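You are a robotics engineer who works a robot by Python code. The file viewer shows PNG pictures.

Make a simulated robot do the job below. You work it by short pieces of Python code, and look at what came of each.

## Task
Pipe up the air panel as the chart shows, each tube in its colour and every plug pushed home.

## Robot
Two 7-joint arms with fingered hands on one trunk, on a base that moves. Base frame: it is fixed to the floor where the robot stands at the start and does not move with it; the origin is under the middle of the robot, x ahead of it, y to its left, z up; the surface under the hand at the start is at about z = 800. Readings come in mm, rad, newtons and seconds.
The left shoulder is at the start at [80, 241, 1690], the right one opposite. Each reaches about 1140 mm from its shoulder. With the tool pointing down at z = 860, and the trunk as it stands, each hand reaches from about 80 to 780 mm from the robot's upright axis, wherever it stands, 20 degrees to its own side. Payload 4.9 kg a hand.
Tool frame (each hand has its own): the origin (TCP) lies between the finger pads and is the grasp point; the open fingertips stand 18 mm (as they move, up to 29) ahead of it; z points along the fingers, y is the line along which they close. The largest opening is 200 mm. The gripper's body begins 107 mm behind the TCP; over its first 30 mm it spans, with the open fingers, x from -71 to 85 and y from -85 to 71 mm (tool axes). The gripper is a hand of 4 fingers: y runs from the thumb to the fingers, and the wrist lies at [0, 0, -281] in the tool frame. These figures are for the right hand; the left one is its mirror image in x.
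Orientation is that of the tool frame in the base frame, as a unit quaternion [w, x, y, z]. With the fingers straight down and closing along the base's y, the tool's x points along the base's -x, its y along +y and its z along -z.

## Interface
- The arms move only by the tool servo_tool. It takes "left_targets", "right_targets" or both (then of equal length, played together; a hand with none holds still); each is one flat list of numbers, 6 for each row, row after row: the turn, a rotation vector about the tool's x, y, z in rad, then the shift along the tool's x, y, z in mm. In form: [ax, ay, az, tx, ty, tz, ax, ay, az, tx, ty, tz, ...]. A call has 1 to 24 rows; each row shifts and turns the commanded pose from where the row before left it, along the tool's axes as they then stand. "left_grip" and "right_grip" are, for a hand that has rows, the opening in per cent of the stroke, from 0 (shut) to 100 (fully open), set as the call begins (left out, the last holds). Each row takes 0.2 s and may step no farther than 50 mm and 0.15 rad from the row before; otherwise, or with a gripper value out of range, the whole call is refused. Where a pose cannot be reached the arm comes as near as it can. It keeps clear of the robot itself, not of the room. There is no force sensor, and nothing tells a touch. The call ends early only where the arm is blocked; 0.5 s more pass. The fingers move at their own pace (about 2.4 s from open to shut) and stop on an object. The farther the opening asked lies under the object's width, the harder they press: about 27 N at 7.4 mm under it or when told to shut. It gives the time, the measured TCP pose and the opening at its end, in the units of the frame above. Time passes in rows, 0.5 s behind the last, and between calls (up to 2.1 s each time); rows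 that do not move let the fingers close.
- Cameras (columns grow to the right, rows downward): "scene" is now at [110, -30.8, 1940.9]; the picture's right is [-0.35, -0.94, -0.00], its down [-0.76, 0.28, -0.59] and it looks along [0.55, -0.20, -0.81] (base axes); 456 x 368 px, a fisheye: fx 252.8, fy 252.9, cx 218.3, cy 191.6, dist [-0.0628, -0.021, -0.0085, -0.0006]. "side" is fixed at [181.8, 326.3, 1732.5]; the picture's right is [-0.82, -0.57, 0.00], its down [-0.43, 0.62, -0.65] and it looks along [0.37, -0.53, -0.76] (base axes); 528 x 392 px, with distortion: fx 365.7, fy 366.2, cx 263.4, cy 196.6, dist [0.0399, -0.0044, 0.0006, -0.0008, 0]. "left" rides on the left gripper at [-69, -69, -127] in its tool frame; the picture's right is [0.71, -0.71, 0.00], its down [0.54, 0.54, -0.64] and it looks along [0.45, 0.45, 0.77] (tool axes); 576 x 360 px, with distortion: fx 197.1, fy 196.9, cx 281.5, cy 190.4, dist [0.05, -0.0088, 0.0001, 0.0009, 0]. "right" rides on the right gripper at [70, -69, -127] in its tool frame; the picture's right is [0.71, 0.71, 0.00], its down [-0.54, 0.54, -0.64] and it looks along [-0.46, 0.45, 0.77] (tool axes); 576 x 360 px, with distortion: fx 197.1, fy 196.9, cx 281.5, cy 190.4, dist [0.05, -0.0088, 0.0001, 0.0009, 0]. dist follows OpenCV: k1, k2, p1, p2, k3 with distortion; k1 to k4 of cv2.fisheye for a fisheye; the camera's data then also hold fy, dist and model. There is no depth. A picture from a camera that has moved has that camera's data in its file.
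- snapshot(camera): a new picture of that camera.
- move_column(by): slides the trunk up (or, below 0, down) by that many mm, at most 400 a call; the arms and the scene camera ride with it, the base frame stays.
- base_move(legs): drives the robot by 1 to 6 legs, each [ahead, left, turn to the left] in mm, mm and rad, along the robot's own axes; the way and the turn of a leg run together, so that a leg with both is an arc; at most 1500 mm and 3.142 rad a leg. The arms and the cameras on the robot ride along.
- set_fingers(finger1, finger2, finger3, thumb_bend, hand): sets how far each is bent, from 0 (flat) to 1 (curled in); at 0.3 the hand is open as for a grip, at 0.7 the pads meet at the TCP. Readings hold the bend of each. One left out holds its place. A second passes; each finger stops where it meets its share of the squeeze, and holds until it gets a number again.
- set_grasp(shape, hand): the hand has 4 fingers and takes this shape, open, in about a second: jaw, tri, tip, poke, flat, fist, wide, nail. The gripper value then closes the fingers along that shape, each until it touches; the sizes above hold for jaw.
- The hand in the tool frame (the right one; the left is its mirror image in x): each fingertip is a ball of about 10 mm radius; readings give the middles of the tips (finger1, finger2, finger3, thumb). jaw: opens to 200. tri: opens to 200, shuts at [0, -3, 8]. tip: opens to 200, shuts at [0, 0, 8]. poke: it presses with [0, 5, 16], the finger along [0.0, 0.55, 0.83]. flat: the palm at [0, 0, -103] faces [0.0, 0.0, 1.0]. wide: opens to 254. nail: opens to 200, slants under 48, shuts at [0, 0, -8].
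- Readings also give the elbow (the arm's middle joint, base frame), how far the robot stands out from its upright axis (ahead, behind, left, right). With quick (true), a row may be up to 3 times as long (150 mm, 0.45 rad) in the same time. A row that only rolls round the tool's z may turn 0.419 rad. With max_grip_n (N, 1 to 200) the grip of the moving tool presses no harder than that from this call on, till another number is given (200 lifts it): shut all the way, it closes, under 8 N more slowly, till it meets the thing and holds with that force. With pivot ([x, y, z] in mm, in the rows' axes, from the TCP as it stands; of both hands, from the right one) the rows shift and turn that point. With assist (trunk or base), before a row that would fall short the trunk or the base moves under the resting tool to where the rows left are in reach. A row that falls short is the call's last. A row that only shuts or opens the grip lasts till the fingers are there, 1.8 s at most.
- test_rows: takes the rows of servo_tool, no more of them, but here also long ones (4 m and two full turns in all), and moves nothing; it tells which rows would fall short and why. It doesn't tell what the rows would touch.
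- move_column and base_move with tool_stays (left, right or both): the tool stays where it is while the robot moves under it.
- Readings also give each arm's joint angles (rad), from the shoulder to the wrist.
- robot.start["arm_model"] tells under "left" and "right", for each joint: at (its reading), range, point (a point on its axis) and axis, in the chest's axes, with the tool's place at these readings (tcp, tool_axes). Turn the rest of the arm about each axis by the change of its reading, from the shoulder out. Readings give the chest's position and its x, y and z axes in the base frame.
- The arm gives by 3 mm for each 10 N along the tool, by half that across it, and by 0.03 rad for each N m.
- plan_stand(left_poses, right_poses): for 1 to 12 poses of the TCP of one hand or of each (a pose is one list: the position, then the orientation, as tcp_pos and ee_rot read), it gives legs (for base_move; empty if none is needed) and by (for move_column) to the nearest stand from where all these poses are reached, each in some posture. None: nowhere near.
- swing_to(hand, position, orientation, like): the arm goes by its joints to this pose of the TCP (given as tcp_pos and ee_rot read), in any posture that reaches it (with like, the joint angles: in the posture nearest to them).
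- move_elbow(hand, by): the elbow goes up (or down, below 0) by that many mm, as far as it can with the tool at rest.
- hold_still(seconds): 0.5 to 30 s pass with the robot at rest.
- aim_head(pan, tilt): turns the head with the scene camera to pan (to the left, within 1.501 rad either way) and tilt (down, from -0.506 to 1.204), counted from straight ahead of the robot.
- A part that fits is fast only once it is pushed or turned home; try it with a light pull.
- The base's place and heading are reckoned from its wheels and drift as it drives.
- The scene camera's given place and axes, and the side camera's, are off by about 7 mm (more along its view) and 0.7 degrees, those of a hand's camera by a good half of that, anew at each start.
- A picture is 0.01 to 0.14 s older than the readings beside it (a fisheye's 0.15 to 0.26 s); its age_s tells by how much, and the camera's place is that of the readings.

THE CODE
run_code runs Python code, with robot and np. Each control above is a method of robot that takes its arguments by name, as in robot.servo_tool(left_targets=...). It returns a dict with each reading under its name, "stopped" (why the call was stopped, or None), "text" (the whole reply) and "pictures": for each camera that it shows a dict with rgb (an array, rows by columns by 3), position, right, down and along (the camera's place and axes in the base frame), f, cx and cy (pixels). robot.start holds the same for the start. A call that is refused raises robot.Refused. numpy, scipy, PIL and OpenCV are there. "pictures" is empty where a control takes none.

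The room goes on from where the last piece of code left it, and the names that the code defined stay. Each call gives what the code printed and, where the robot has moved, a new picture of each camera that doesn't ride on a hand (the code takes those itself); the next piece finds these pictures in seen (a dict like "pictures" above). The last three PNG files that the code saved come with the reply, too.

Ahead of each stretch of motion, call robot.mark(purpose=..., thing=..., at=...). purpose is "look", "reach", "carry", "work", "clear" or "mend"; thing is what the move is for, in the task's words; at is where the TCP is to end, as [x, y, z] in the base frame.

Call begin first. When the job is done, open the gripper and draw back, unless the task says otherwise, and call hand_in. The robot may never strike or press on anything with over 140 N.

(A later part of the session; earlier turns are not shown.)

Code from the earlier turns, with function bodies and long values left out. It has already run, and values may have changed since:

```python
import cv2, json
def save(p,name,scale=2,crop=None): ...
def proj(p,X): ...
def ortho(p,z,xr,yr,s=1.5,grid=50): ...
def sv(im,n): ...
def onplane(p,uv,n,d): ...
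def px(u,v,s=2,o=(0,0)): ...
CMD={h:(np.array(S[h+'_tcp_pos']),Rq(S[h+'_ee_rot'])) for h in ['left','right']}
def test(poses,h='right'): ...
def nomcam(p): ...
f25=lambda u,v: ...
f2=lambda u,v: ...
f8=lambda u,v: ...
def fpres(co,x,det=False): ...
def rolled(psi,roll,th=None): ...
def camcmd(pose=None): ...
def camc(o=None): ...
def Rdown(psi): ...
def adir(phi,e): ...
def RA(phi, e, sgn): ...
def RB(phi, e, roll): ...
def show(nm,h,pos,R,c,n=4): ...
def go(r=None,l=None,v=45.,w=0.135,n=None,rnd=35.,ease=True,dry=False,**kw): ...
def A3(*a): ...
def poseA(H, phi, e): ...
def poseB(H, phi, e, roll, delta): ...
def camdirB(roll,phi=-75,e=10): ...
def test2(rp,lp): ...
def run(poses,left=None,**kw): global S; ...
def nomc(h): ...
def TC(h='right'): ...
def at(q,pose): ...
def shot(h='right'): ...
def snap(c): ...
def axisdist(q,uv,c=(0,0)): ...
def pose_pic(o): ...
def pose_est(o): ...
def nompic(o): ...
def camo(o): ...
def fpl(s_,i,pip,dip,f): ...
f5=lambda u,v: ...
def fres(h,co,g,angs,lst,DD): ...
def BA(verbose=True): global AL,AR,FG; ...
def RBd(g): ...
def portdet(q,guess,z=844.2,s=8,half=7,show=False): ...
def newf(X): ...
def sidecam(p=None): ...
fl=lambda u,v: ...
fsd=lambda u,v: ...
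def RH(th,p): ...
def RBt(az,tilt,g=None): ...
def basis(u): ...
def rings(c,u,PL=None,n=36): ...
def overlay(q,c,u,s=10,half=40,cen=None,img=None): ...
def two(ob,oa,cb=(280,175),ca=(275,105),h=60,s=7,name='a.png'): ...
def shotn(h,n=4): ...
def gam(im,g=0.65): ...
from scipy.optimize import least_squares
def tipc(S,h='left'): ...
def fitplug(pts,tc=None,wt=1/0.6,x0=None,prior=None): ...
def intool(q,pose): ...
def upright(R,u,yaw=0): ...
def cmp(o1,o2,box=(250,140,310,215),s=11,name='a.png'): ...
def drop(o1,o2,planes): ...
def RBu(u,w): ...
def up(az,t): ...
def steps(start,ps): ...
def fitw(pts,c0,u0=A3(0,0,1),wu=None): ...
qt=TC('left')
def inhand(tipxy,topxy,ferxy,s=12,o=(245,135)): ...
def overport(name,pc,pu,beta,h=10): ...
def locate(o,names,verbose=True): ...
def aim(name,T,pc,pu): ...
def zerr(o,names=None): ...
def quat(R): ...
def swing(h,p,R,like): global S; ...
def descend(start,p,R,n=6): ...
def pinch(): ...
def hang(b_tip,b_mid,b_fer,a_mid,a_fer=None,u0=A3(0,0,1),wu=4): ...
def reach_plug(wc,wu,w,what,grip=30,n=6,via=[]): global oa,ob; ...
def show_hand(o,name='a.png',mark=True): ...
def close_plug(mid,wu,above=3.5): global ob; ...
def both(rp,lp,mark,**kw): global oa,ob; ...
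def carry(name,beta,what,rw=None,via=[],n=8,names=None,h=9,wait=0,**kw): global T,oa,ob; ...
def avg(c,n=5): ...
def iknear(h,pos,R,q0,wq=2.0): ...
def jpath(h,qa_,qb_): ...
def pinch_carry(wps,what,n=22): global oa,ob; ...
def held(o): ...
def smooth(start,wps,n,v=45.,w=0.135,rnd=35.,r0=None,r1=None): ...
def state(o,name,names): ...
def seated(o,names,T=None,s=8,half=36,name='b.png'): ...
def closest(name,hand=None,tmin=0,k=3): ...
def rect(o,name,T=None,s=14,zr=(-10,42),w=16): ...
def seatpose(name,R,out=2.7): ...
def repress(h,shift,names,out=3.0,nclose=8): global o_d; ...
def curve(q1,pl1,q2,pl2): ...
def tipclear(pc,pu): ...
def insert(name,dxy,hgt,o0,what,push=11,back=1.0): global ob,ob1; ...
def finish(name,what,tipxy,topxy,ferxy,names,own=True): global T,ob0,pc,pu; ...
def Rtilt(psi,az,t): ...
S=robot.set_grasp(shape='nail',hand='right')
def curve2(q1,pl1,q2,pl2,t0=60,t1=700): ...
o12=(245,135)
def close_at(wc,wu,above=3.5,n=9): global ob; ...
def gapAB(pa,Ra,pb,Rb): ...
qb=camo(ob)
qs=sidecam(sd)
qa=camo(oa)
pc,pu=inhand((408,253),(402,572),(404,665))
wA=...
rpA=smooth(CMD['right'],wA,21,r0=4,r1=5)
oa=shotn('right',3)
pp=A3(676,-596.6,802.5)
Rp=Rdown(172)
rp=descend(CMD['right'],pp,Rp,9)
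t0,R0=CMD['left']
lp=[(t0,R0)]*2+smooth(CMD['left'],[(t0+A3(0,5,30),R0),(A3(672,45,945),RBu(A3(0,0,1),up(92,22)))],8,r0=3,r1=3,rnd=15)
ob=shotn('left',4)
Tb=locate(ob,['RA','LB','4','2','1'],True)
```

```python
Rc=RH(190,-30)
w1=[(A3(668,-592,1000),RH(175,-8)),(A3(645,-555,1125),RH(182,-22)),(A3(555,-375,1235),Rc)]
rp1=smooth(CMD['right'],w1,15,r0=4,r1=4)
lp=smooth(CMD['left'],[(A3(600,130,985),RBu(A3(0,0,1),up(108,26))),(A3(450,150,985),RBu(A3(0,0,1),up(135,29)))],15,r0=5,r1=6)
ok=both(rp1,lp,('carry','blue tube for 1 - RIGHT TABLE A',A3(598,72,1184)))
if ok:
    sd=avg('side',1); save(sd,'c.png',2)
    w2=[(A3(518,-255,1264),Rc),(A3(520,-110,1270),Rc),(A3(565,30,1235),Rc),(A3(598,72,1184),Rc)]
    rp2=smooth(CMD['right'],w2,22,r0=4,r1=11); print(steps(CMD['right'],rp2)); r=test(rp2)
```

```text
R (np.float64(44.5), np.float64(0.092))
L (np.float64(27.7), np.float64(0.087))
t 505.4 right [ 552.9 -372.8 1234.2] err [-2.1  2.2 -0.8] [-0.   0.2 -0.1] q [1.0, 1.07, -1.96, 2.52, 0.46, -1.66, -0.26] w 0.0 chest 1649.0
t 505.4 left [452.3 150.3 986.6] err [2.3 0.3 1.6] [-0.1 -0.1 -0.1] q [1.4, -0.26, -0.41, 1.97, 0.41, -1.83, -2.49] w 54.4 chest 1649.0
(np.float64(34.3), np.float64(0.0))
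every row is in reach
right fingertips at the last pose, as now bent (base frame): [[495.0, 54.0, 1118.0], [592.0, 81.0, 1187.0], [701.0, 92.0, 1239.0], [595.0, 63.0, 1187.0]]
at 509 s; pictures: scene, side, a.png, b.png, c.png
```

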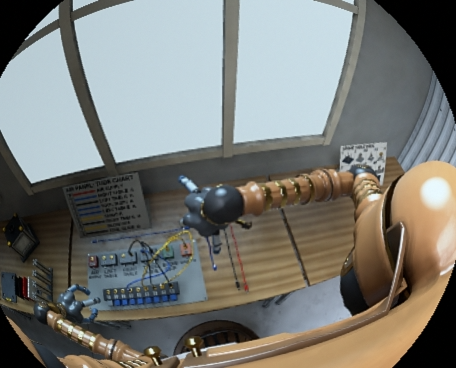

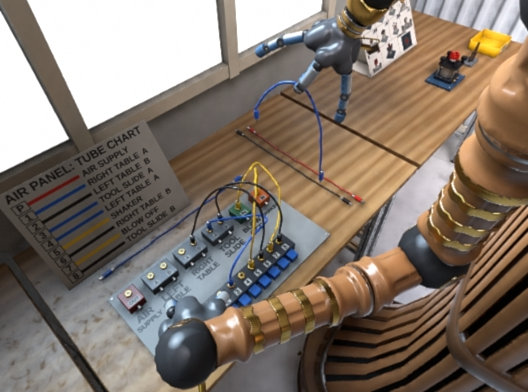

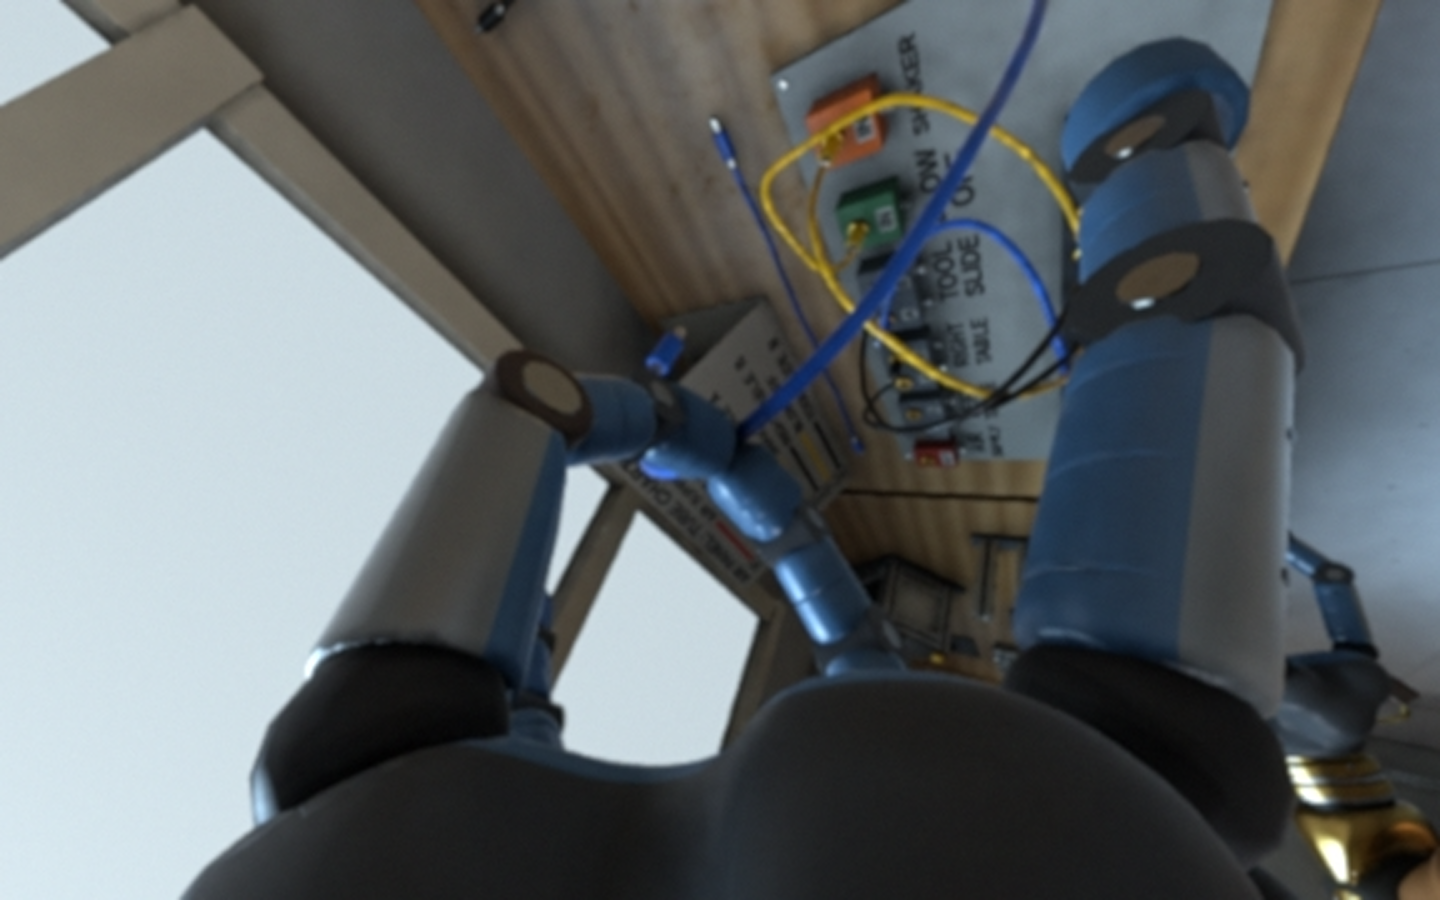

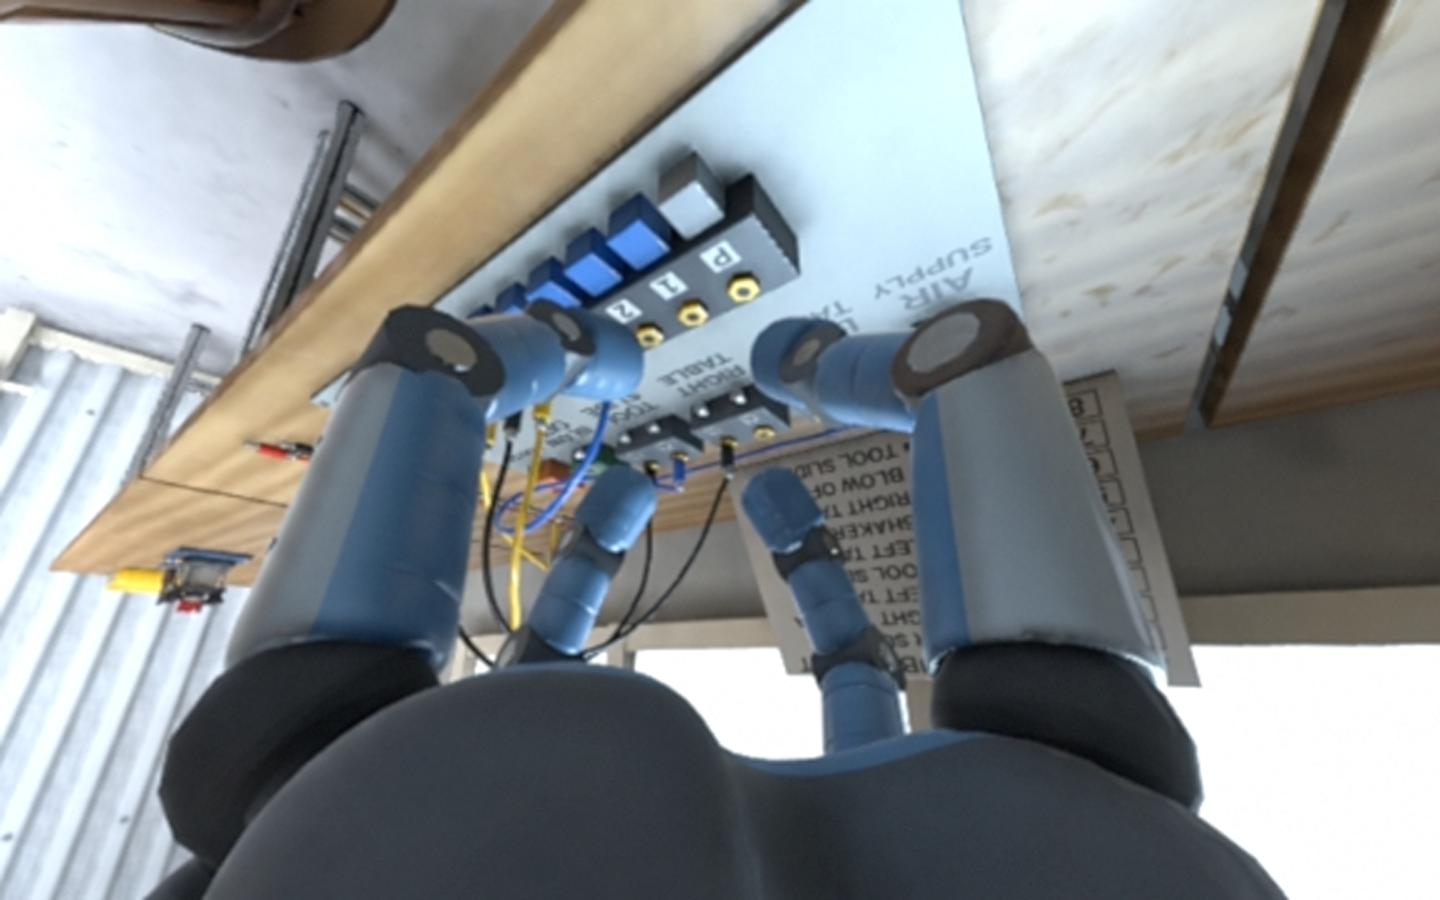

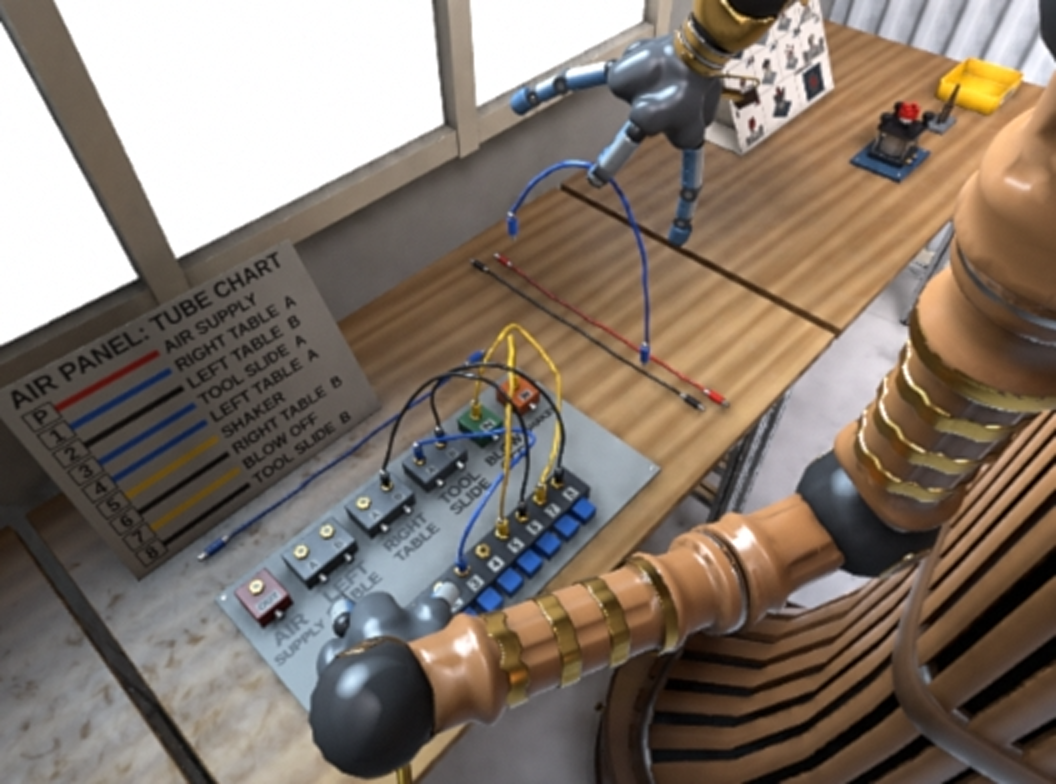

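```python
w2=[(A3(522,-255,1264),Rc),(A3(525,-110,1270),Rc),(A3(572,32,1235),Rc),(A3(607,76,1186),Rc)]
rp2=smooth(CMD['right'],w2,22,r0=4,r1=11)
ok=both(rp2,None,('carry','blue tube for 1 - RIGHT TABLE A',w2[-1][0]))
def settle():
    global ob,oa,sd,qa,qb,qs
    prev=None
    for i in range(8):
        ob=shot('left'); g=ob['p']['rgb'][120:260,230:340].astype(np.float32); g=cv2.GaussianBlur(g,(0,0),1); g/=g.mean()
        if prev is not None and np.abs(g-prev).max()<.25: break
        prev=g
    print('frames',i+1); oa=shot('right'); sd=avg('side',2); qa,qb,qs=camo(oa),camo(ob),sidecam(sd)
    save(oa['p'],'a.png',2.5); save(dict(rgb=gam(ob['p']['rgb'],.8)),'b.png',2.5); save(sd,'c.png',2.5)
settle()
```

```text
R (np.float64(34.4), np.float64(0.0))
t 516.7 right [ 605.6   77.  1184.2] err [-1.4  1.  -1.8] [ 0.  -0.1  0.2] q [-0.26, 1.19, -1.64, 1.52, 0.66, -1.53, 0.09] w 0.0 chest 1650.0
frames 2
at 519 s; pictures: scene, side, a.png, b.png, c.png
```

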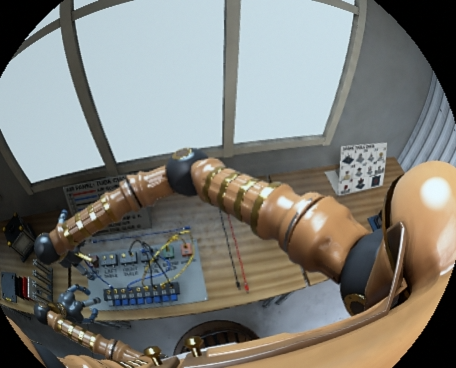

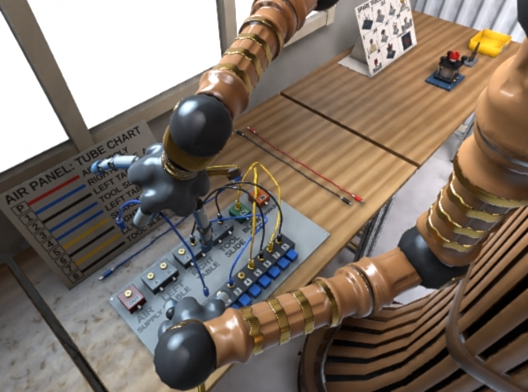

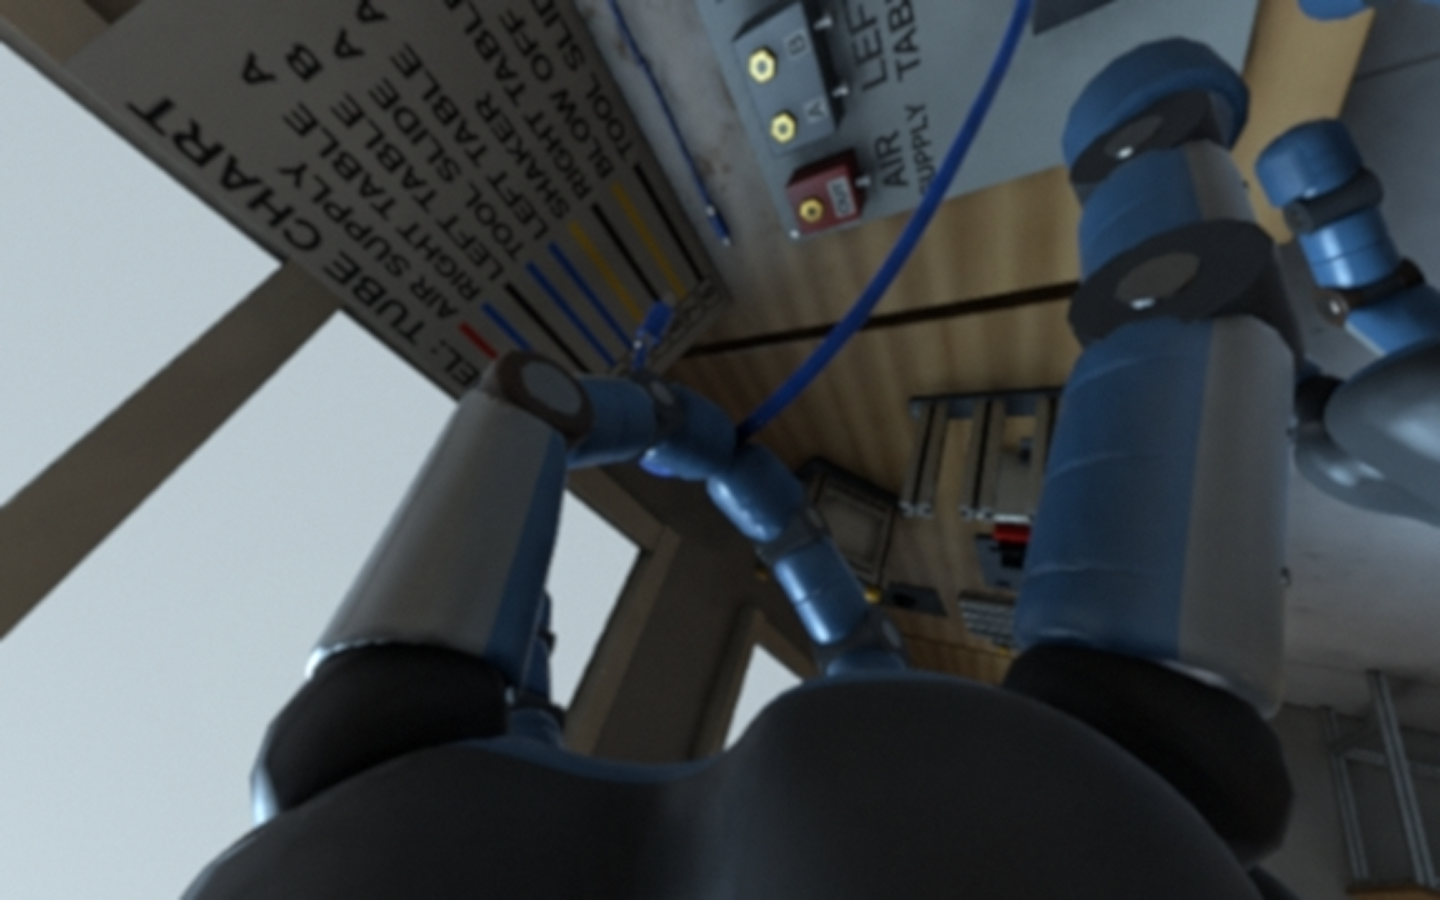

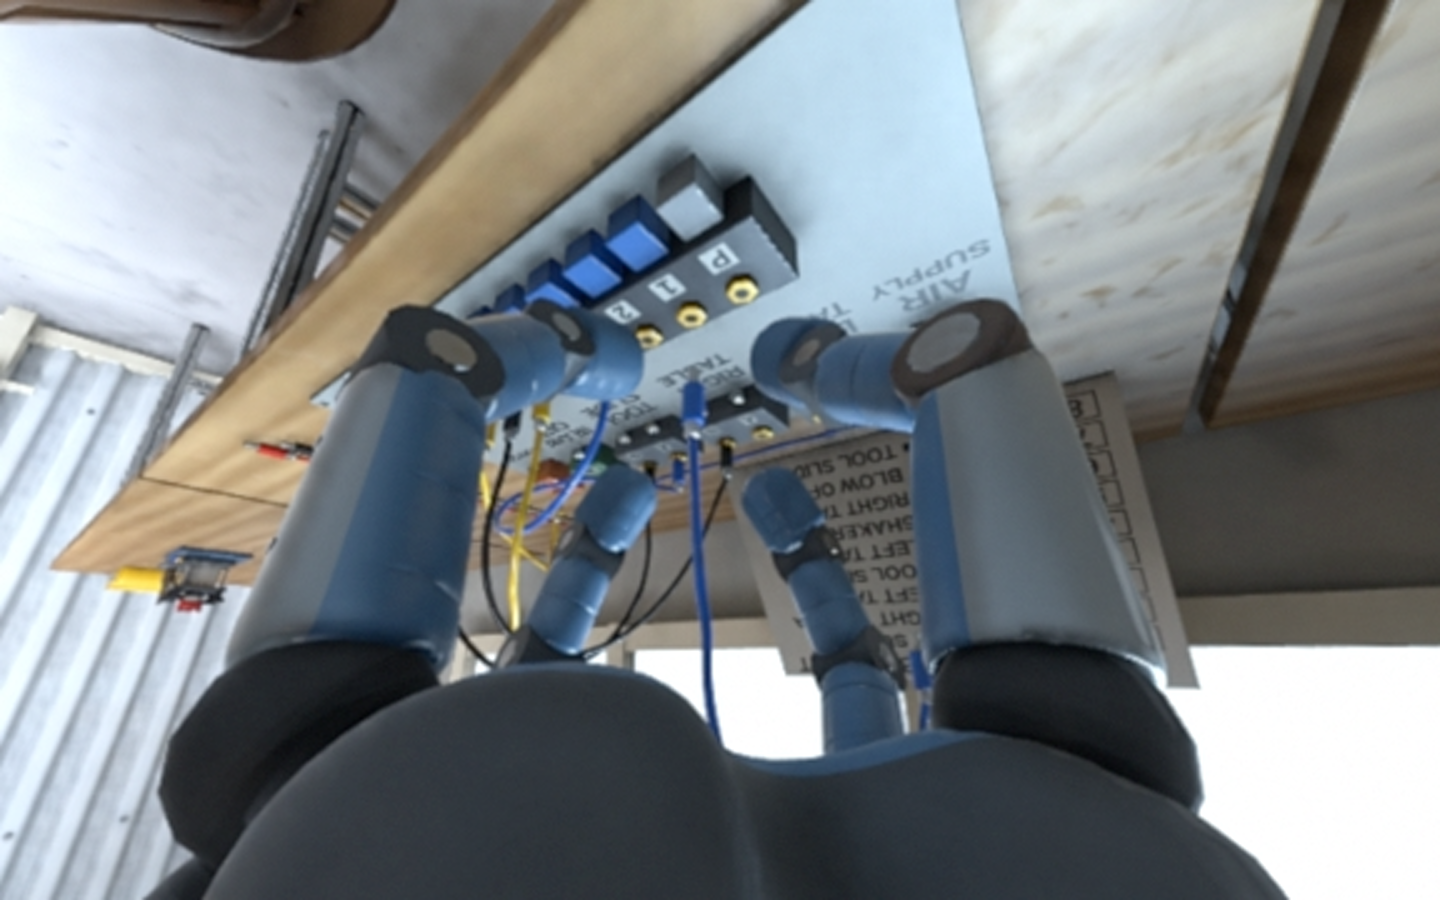

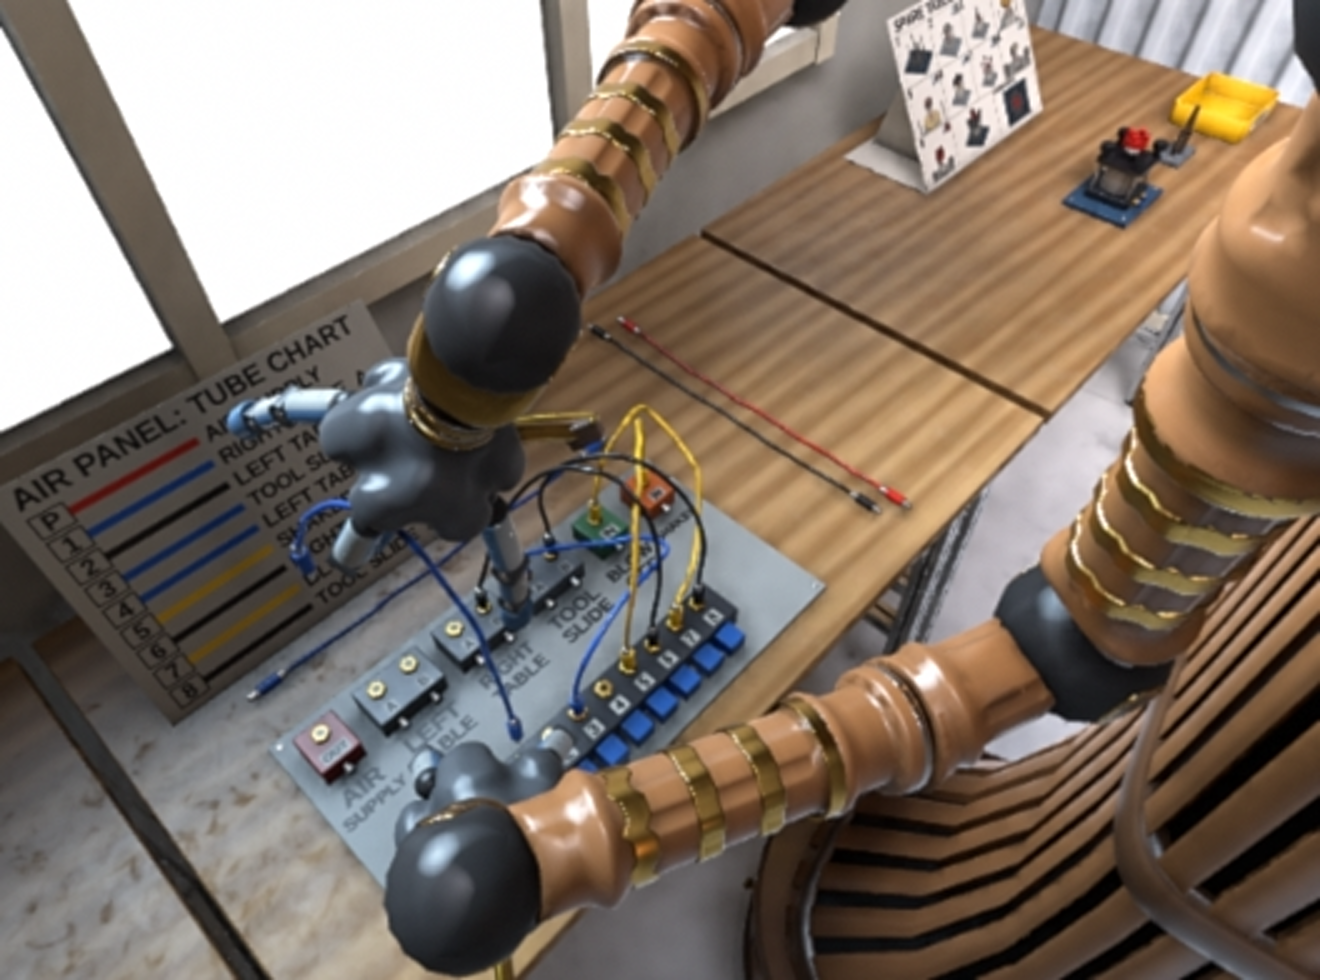

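```python
wc,wu=fitw([(qb,-22.9,f25(694,370),.8),(qb,0,f25(694,403),.5),(qb,22,f25(694,436),.5),(qs,0,f25(515,729),.7),(qs,22,f25(512,718),1.)],A3(518,72,912),wu=20)
ok=reach_plug(wc,wu,up(135,29),'blue plug for port 1',grip=28,n=6)
```

```text
c [528.8  66.4 902.1] u [ 0.016 -0.006  1.   ] tilt 1.0 az -20.0 res [-0.1  0.3 -0.2  0.  -0.3 -0.2 -0.8  0.  -0.5  0.1  0.3 -0.1]
in-hand tilt 29.9
(np.float64(27.8), np.float64(0.004))
every row is in reach
left fingertips at the last pose, as now bent (base frame): [[496.0, 62.0, 895.0], [529.0, 31.0, 920.0], [566.0, 68.0, 920.0], [533.0, 100.0, 893.0]]
t 521.5 left [526.9  68.3 913.7] err [ 0.7 -0.8  0.6] [-0.2 -0.2  0. ] q [1.36, -0.3, -0.59, 1.8, 0.35, -1.55, -2.37] w 54.4 chest 1649.6
at 522 s; pictures: scene, side, a.png
```

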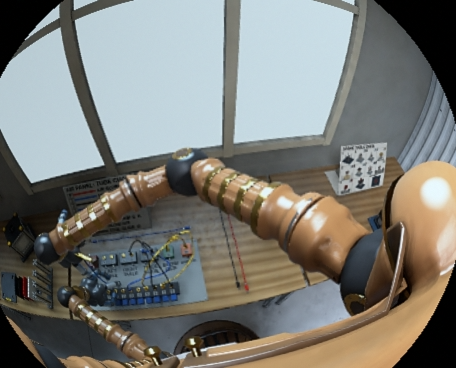

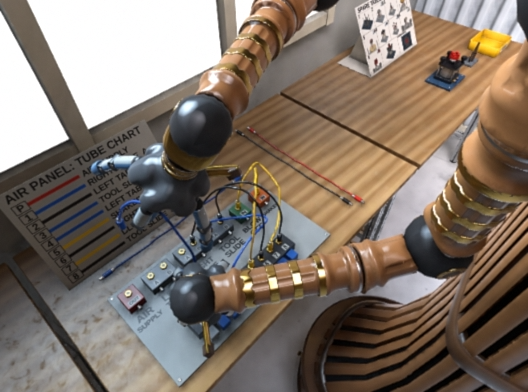

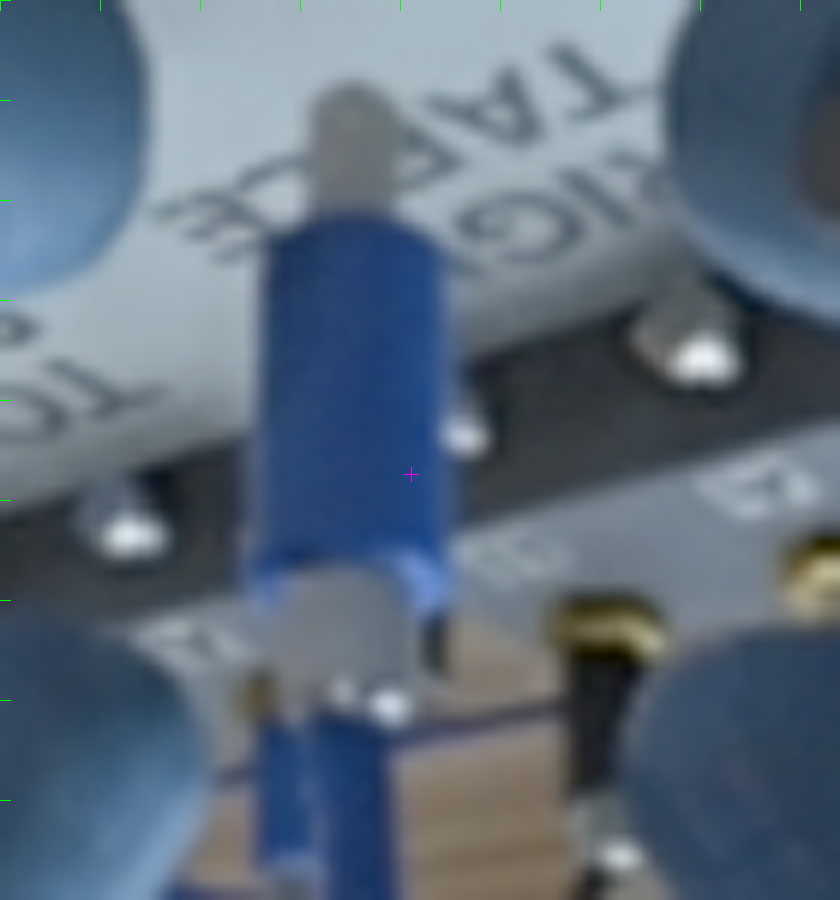

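```python
def close_fit(tip,top,fer,wu,above=4.0,k=0.7):
    """depth from the plug's length in the picture, drawn by k toward the measured value from the planned plane"""
    global ob
    t0,R0=CMD['left']; ut=R0.T@wu; pts=[(-22.9,px(*tip,12,o12),1.),(13,px(*top,12,o12),.5),(22,px(*fer,12,o12),1.)]
    s_=least_squares(lambda c:np.concatenate([(proj(qt,c+s*ut)-uv)*w for s,uv,w in pts]),A3(0,0,12)); c=s_.x
    kk=A3(1,-1,0)/np.sqrt(2); nrm=np.cross(ut,kk); nrm/=np.linalg.norm(nrm); X=onplane(qt,proj(qt,c),nrm,nrm@A3(0,0,8))
    c2=X+k*(c-X); d=c2+above*ut-A3(0,0,8); print('size',c.round(1),'plane',X.round(1),'shift',d.round(1))
    run(None,[(t0+R0@d,R0)]*9,left_grip=0,max_grip_n=200); print(S['left_fingertips'])
    ob=shotn('left',4); show_hand(ob,mark=False)
close_fit((355,110),(349,595),(347,698),wu)
```

```text
size [-9.7 -4.1  3. ] plane [-5.2  1.  13.3] shift [-6.9 -1.2 -5.4]
t 524.9 left [518.4  69.1 915.5] err [ 0.5 -2.4  0.4] [-0.2 -0.2  0. ] q [1.36, -0.31, -0.57, 1.82, 0.34, -1.56, -2.38] w 7.7 chest 1649.6
[[-9.7, -1.6, 7.1], [-1.0, 16.5, 8.3], [16.9, 0.3, 8.1], [0.1, -10.0, 7.2]]
at 526 s; pictures: scene, side, a.png
```

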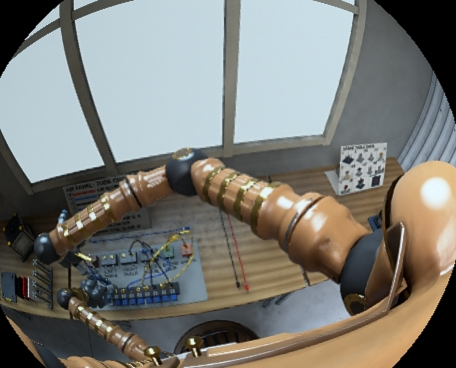

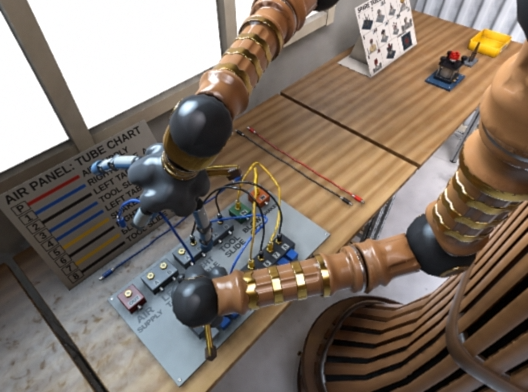

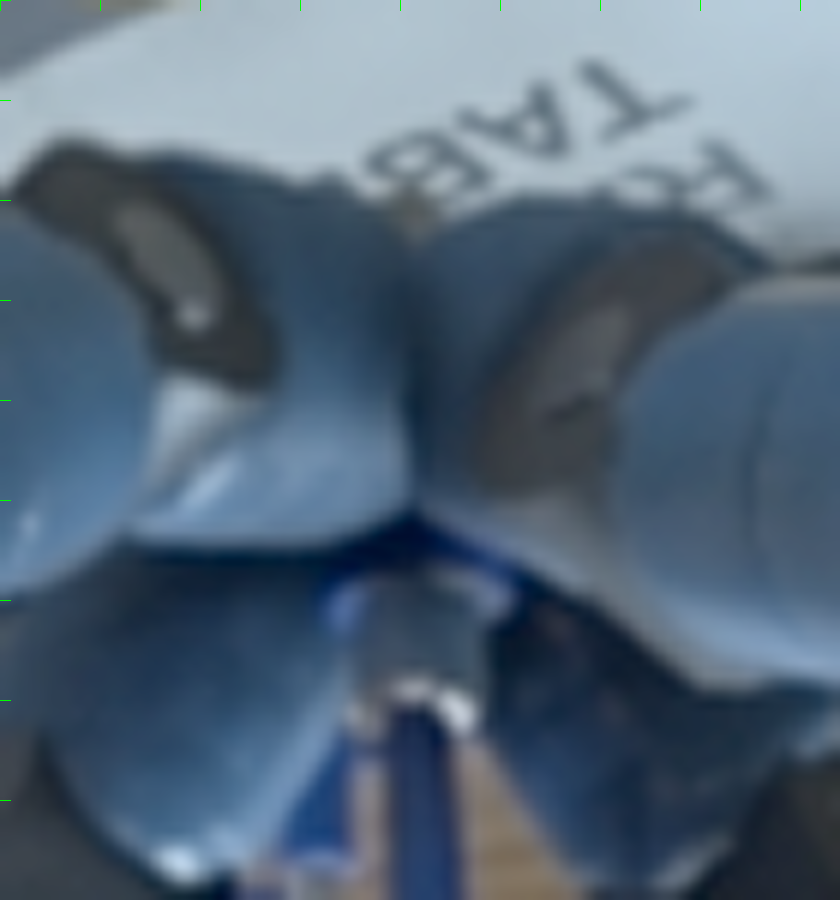

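```python
pc,pu=inhand((410,228),(420,612),(416,710)); tipclear(pc,pu); print(CMD['left'][1]@pu)
ti,Ri=overport('1',pc,pu,135,9); pa=A3(600,55,1115); Ra=RH(215,-20); gapAB(pa,Ra,ti,Ri); gapAB(pa,Ra,ti-A3(0,0,25),Ri)
ok=carry('1',135,'blue plug for port 1',rw=[(pa,Ra)],n=7,names=['P','2','LA','LB','SUP'])
```

```text
c [ 2.1  1.8 13.7] u [ 0.247  0.217 -0.944] tilt 19.2 tip [-3.8 -3.4 36.4] res [ 0.4  0.7  0.1  0.1 -0.7 -1.   0.1 -0.1] sd [0.3  0.31 0.59 0.01 0.01]
tips above body end [15.6 20.5 21.6 16.1] radius [13.7 14.1 13.4 13.3] gap to nut [ 6.3 11.4 12.2  6.7]
[-0.10273593  0.13895533  0.9849552 ]
f1 s158 69; f1m s212 93; f3 s226 199; f3m s262 166; tcp s193 103; k2 s253 62; kt s221 153
f1 s182 88; f1m s236 98; f3 s250 203; f3m s285 174; tcp s217 109; k2 s276 68; kt s244 158
R (np.float64(20.9), np.float64(0.132))
L (np.float64(7.8), np.float64(0.036))
t 528.1 right [ 598.1   56.1 1113.4] err [-1.9  1.1 -1.6] [-0.3 -0.  -0. ] q [-0.14, 1.15, -1.72, 1.49, 0.83, -1.26, -0.4] w 0.0 chest 1649.1
t 528.1 left [518.5  74.7 892.8] err [1.1 0.1 1.5] [ 0.1 -0.1  0. ] q [1.32, -0.31, -0.63, 1.79, 0.15, -1.49, -2.3] w 7.7 chest 1649.1
[[-10.2, -0.2, 6.9], [-1.0, 16.5, 8.3], [16.9, 0.3, 8.1], [0.1, -10.0, 7.2]]
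P [-0.5  0.5] 149; 2 [-6.9 -0.2] 7; LA [-5.4  5.6] 1; LB [ 5.5 -6.2] 7; SUP [-1.1  1.2] 77; 
corr [ 0.35 -0.61  0.07 -0.01 -0.17 -0.69] true-cmd [ 0.9  -0.33  0.5 ] res [ 0.3 -0.2 -0.4  0.4]
at 529 s; pictures: scene, side, a.png, b.png, c.png
```

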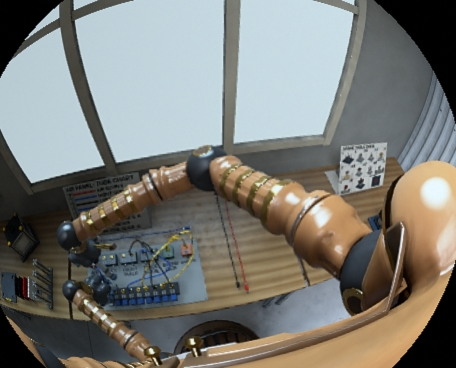

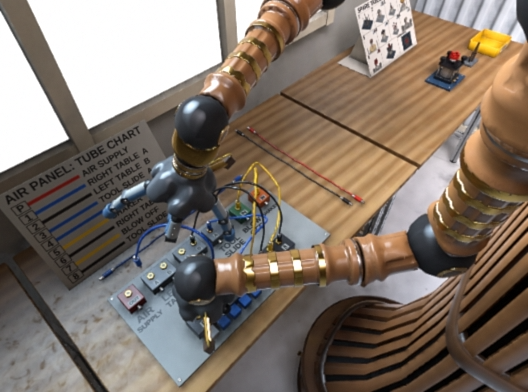

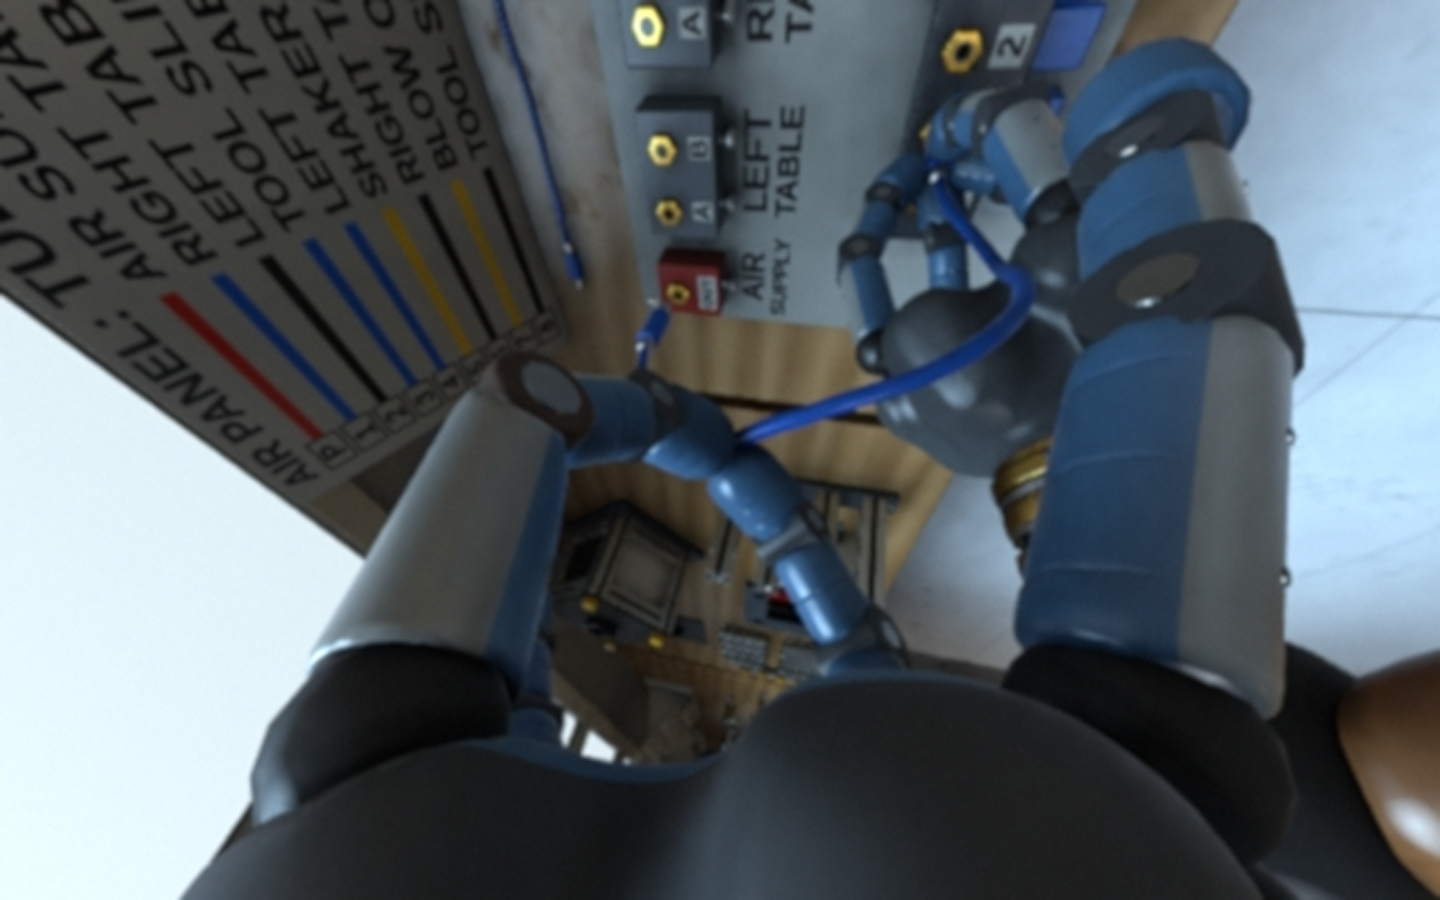

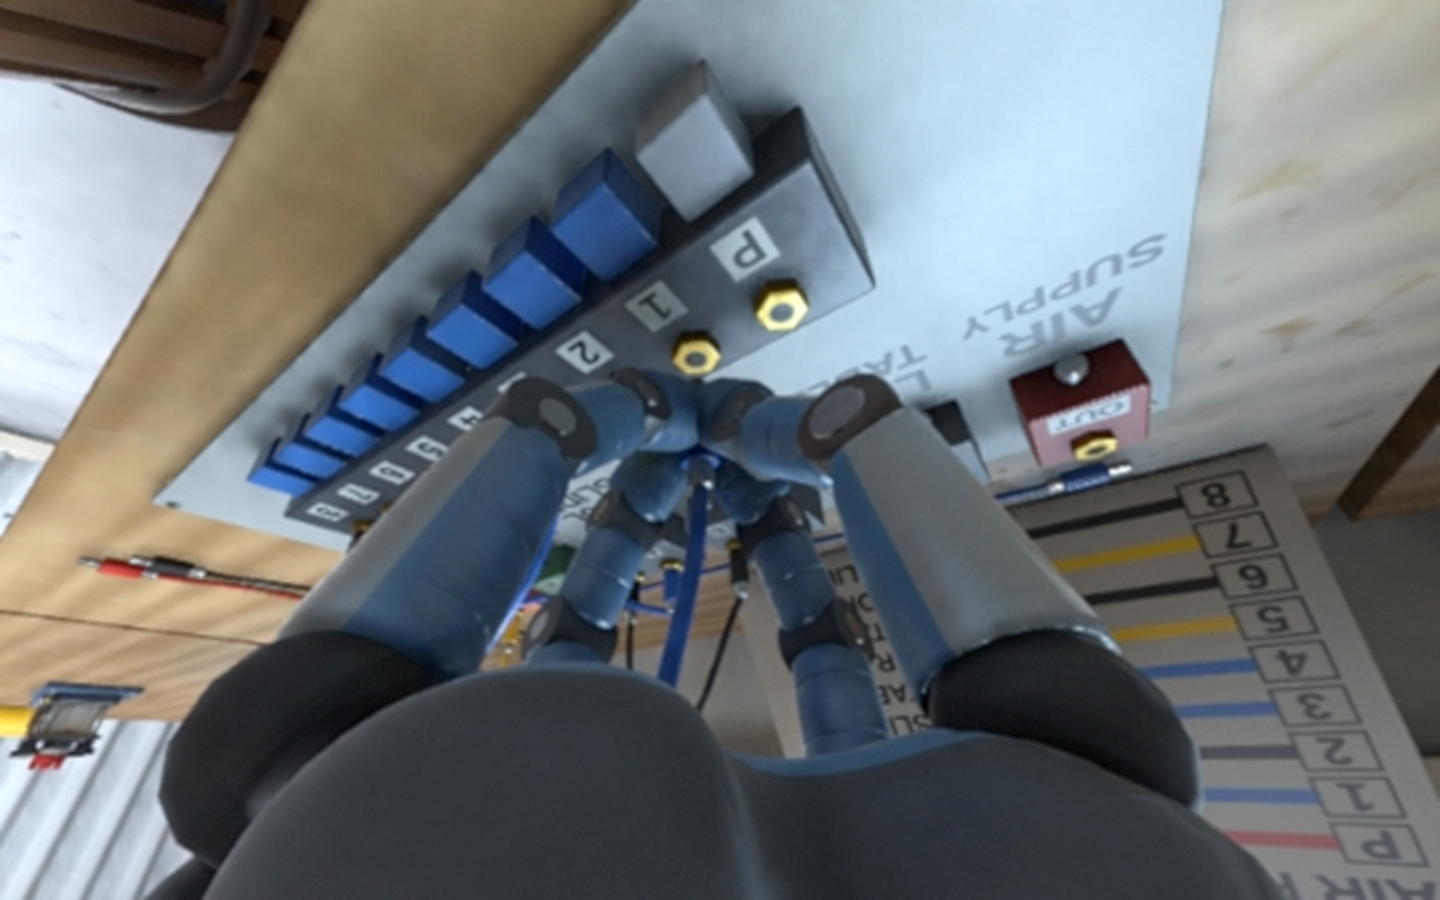

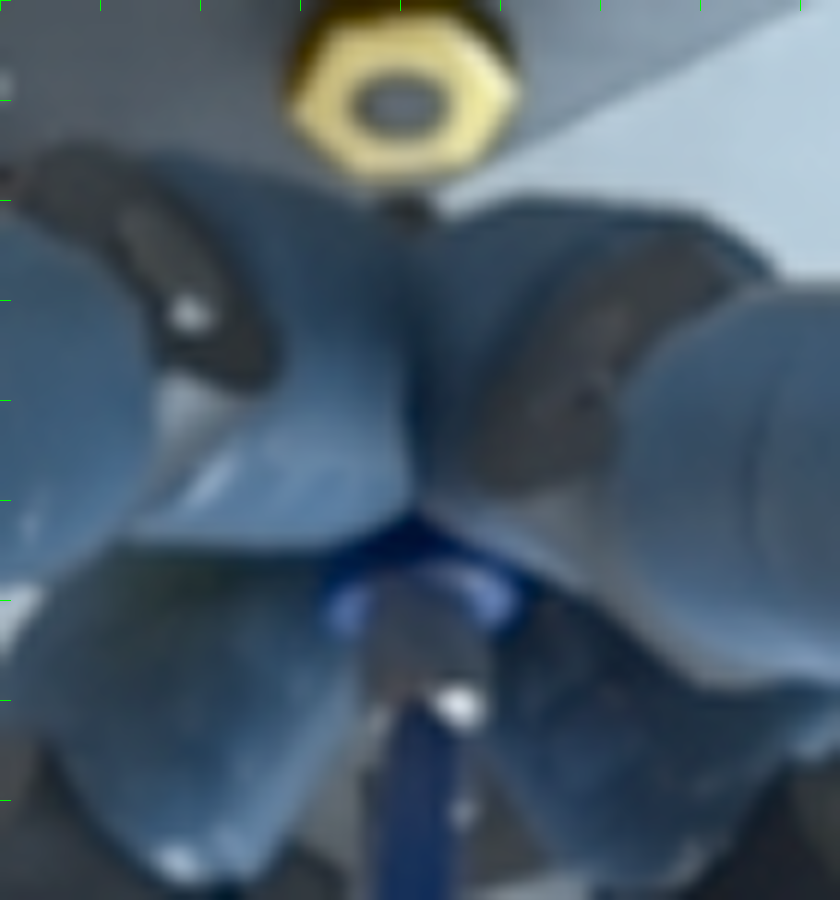

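```python
finish('1','blue plug for port 1',(408,234),(422,610),(422,708),['P','SUP'],own=True)
save(dict(rgb=gam(ob['p']['rgb'],.8)),'b.png',2.5)
```

```text
corr [ 0.39 -0.59  0.01  0.01 -0.2  -0.71] true-cmd [ 0.93 -0.32  0.44] res [ 0.2 -0.1 -0.4  0.4  0.1 -0.1]
c [ 2.1  1.8 13.6] u [ 0.239  0.193 -0.952] tilt 17.9 tip [-3.6 -2.8 36.4] res [ 0.1  0.6 -0.   0.1 -0.5 -0.9  0.5 -0.5] sd [0.31 0.32 0.6  0.01 0.01]
tip off [ 1.2 -0.8 12.6] axis [-0.011  0.024  1.   ] body end above port 22.6
t 530.4 left [519.3  75.7 877.1] err [3.1 0.5 2.4] [ 0.1 -0.1  0. ] q [1.32, -0.3, -0.62, 1.75, 0.16, -1.45, -2.31] w 7.7 chest 1649.2
entry lag [2.  0.2 0.9]
t 532.7 left [517.8  74.8 868.3] err [ 1.6 -0.4  0.6] [-0.  -0.2  0.2] q [1.31, -0.3, -0.61, 1.73, 0.17, -1.44, -2.31] w 7.9 chest 1648.7
rest lag [ 1.2 -0.8 -0.1] [[-9.7, 0.3, 7.7], [-1.1, 16.7, 7.4], [16.4, -0.5, 6.8], [-0.5, -9.5, 7.2]]

corr [-0.17 -0.39 -0.25  0.   -0.11 -0.39] true-cmd [ 1.17 -0.65  0.13] res [ 0.1 -0.3 -0.2  0.3]
body end above port [ 0.1  0.1 -1.3] cam lag [ 0.2 -0.3 -0.3]
at 533 s; pictures: scene, side, a.png, b.png
```

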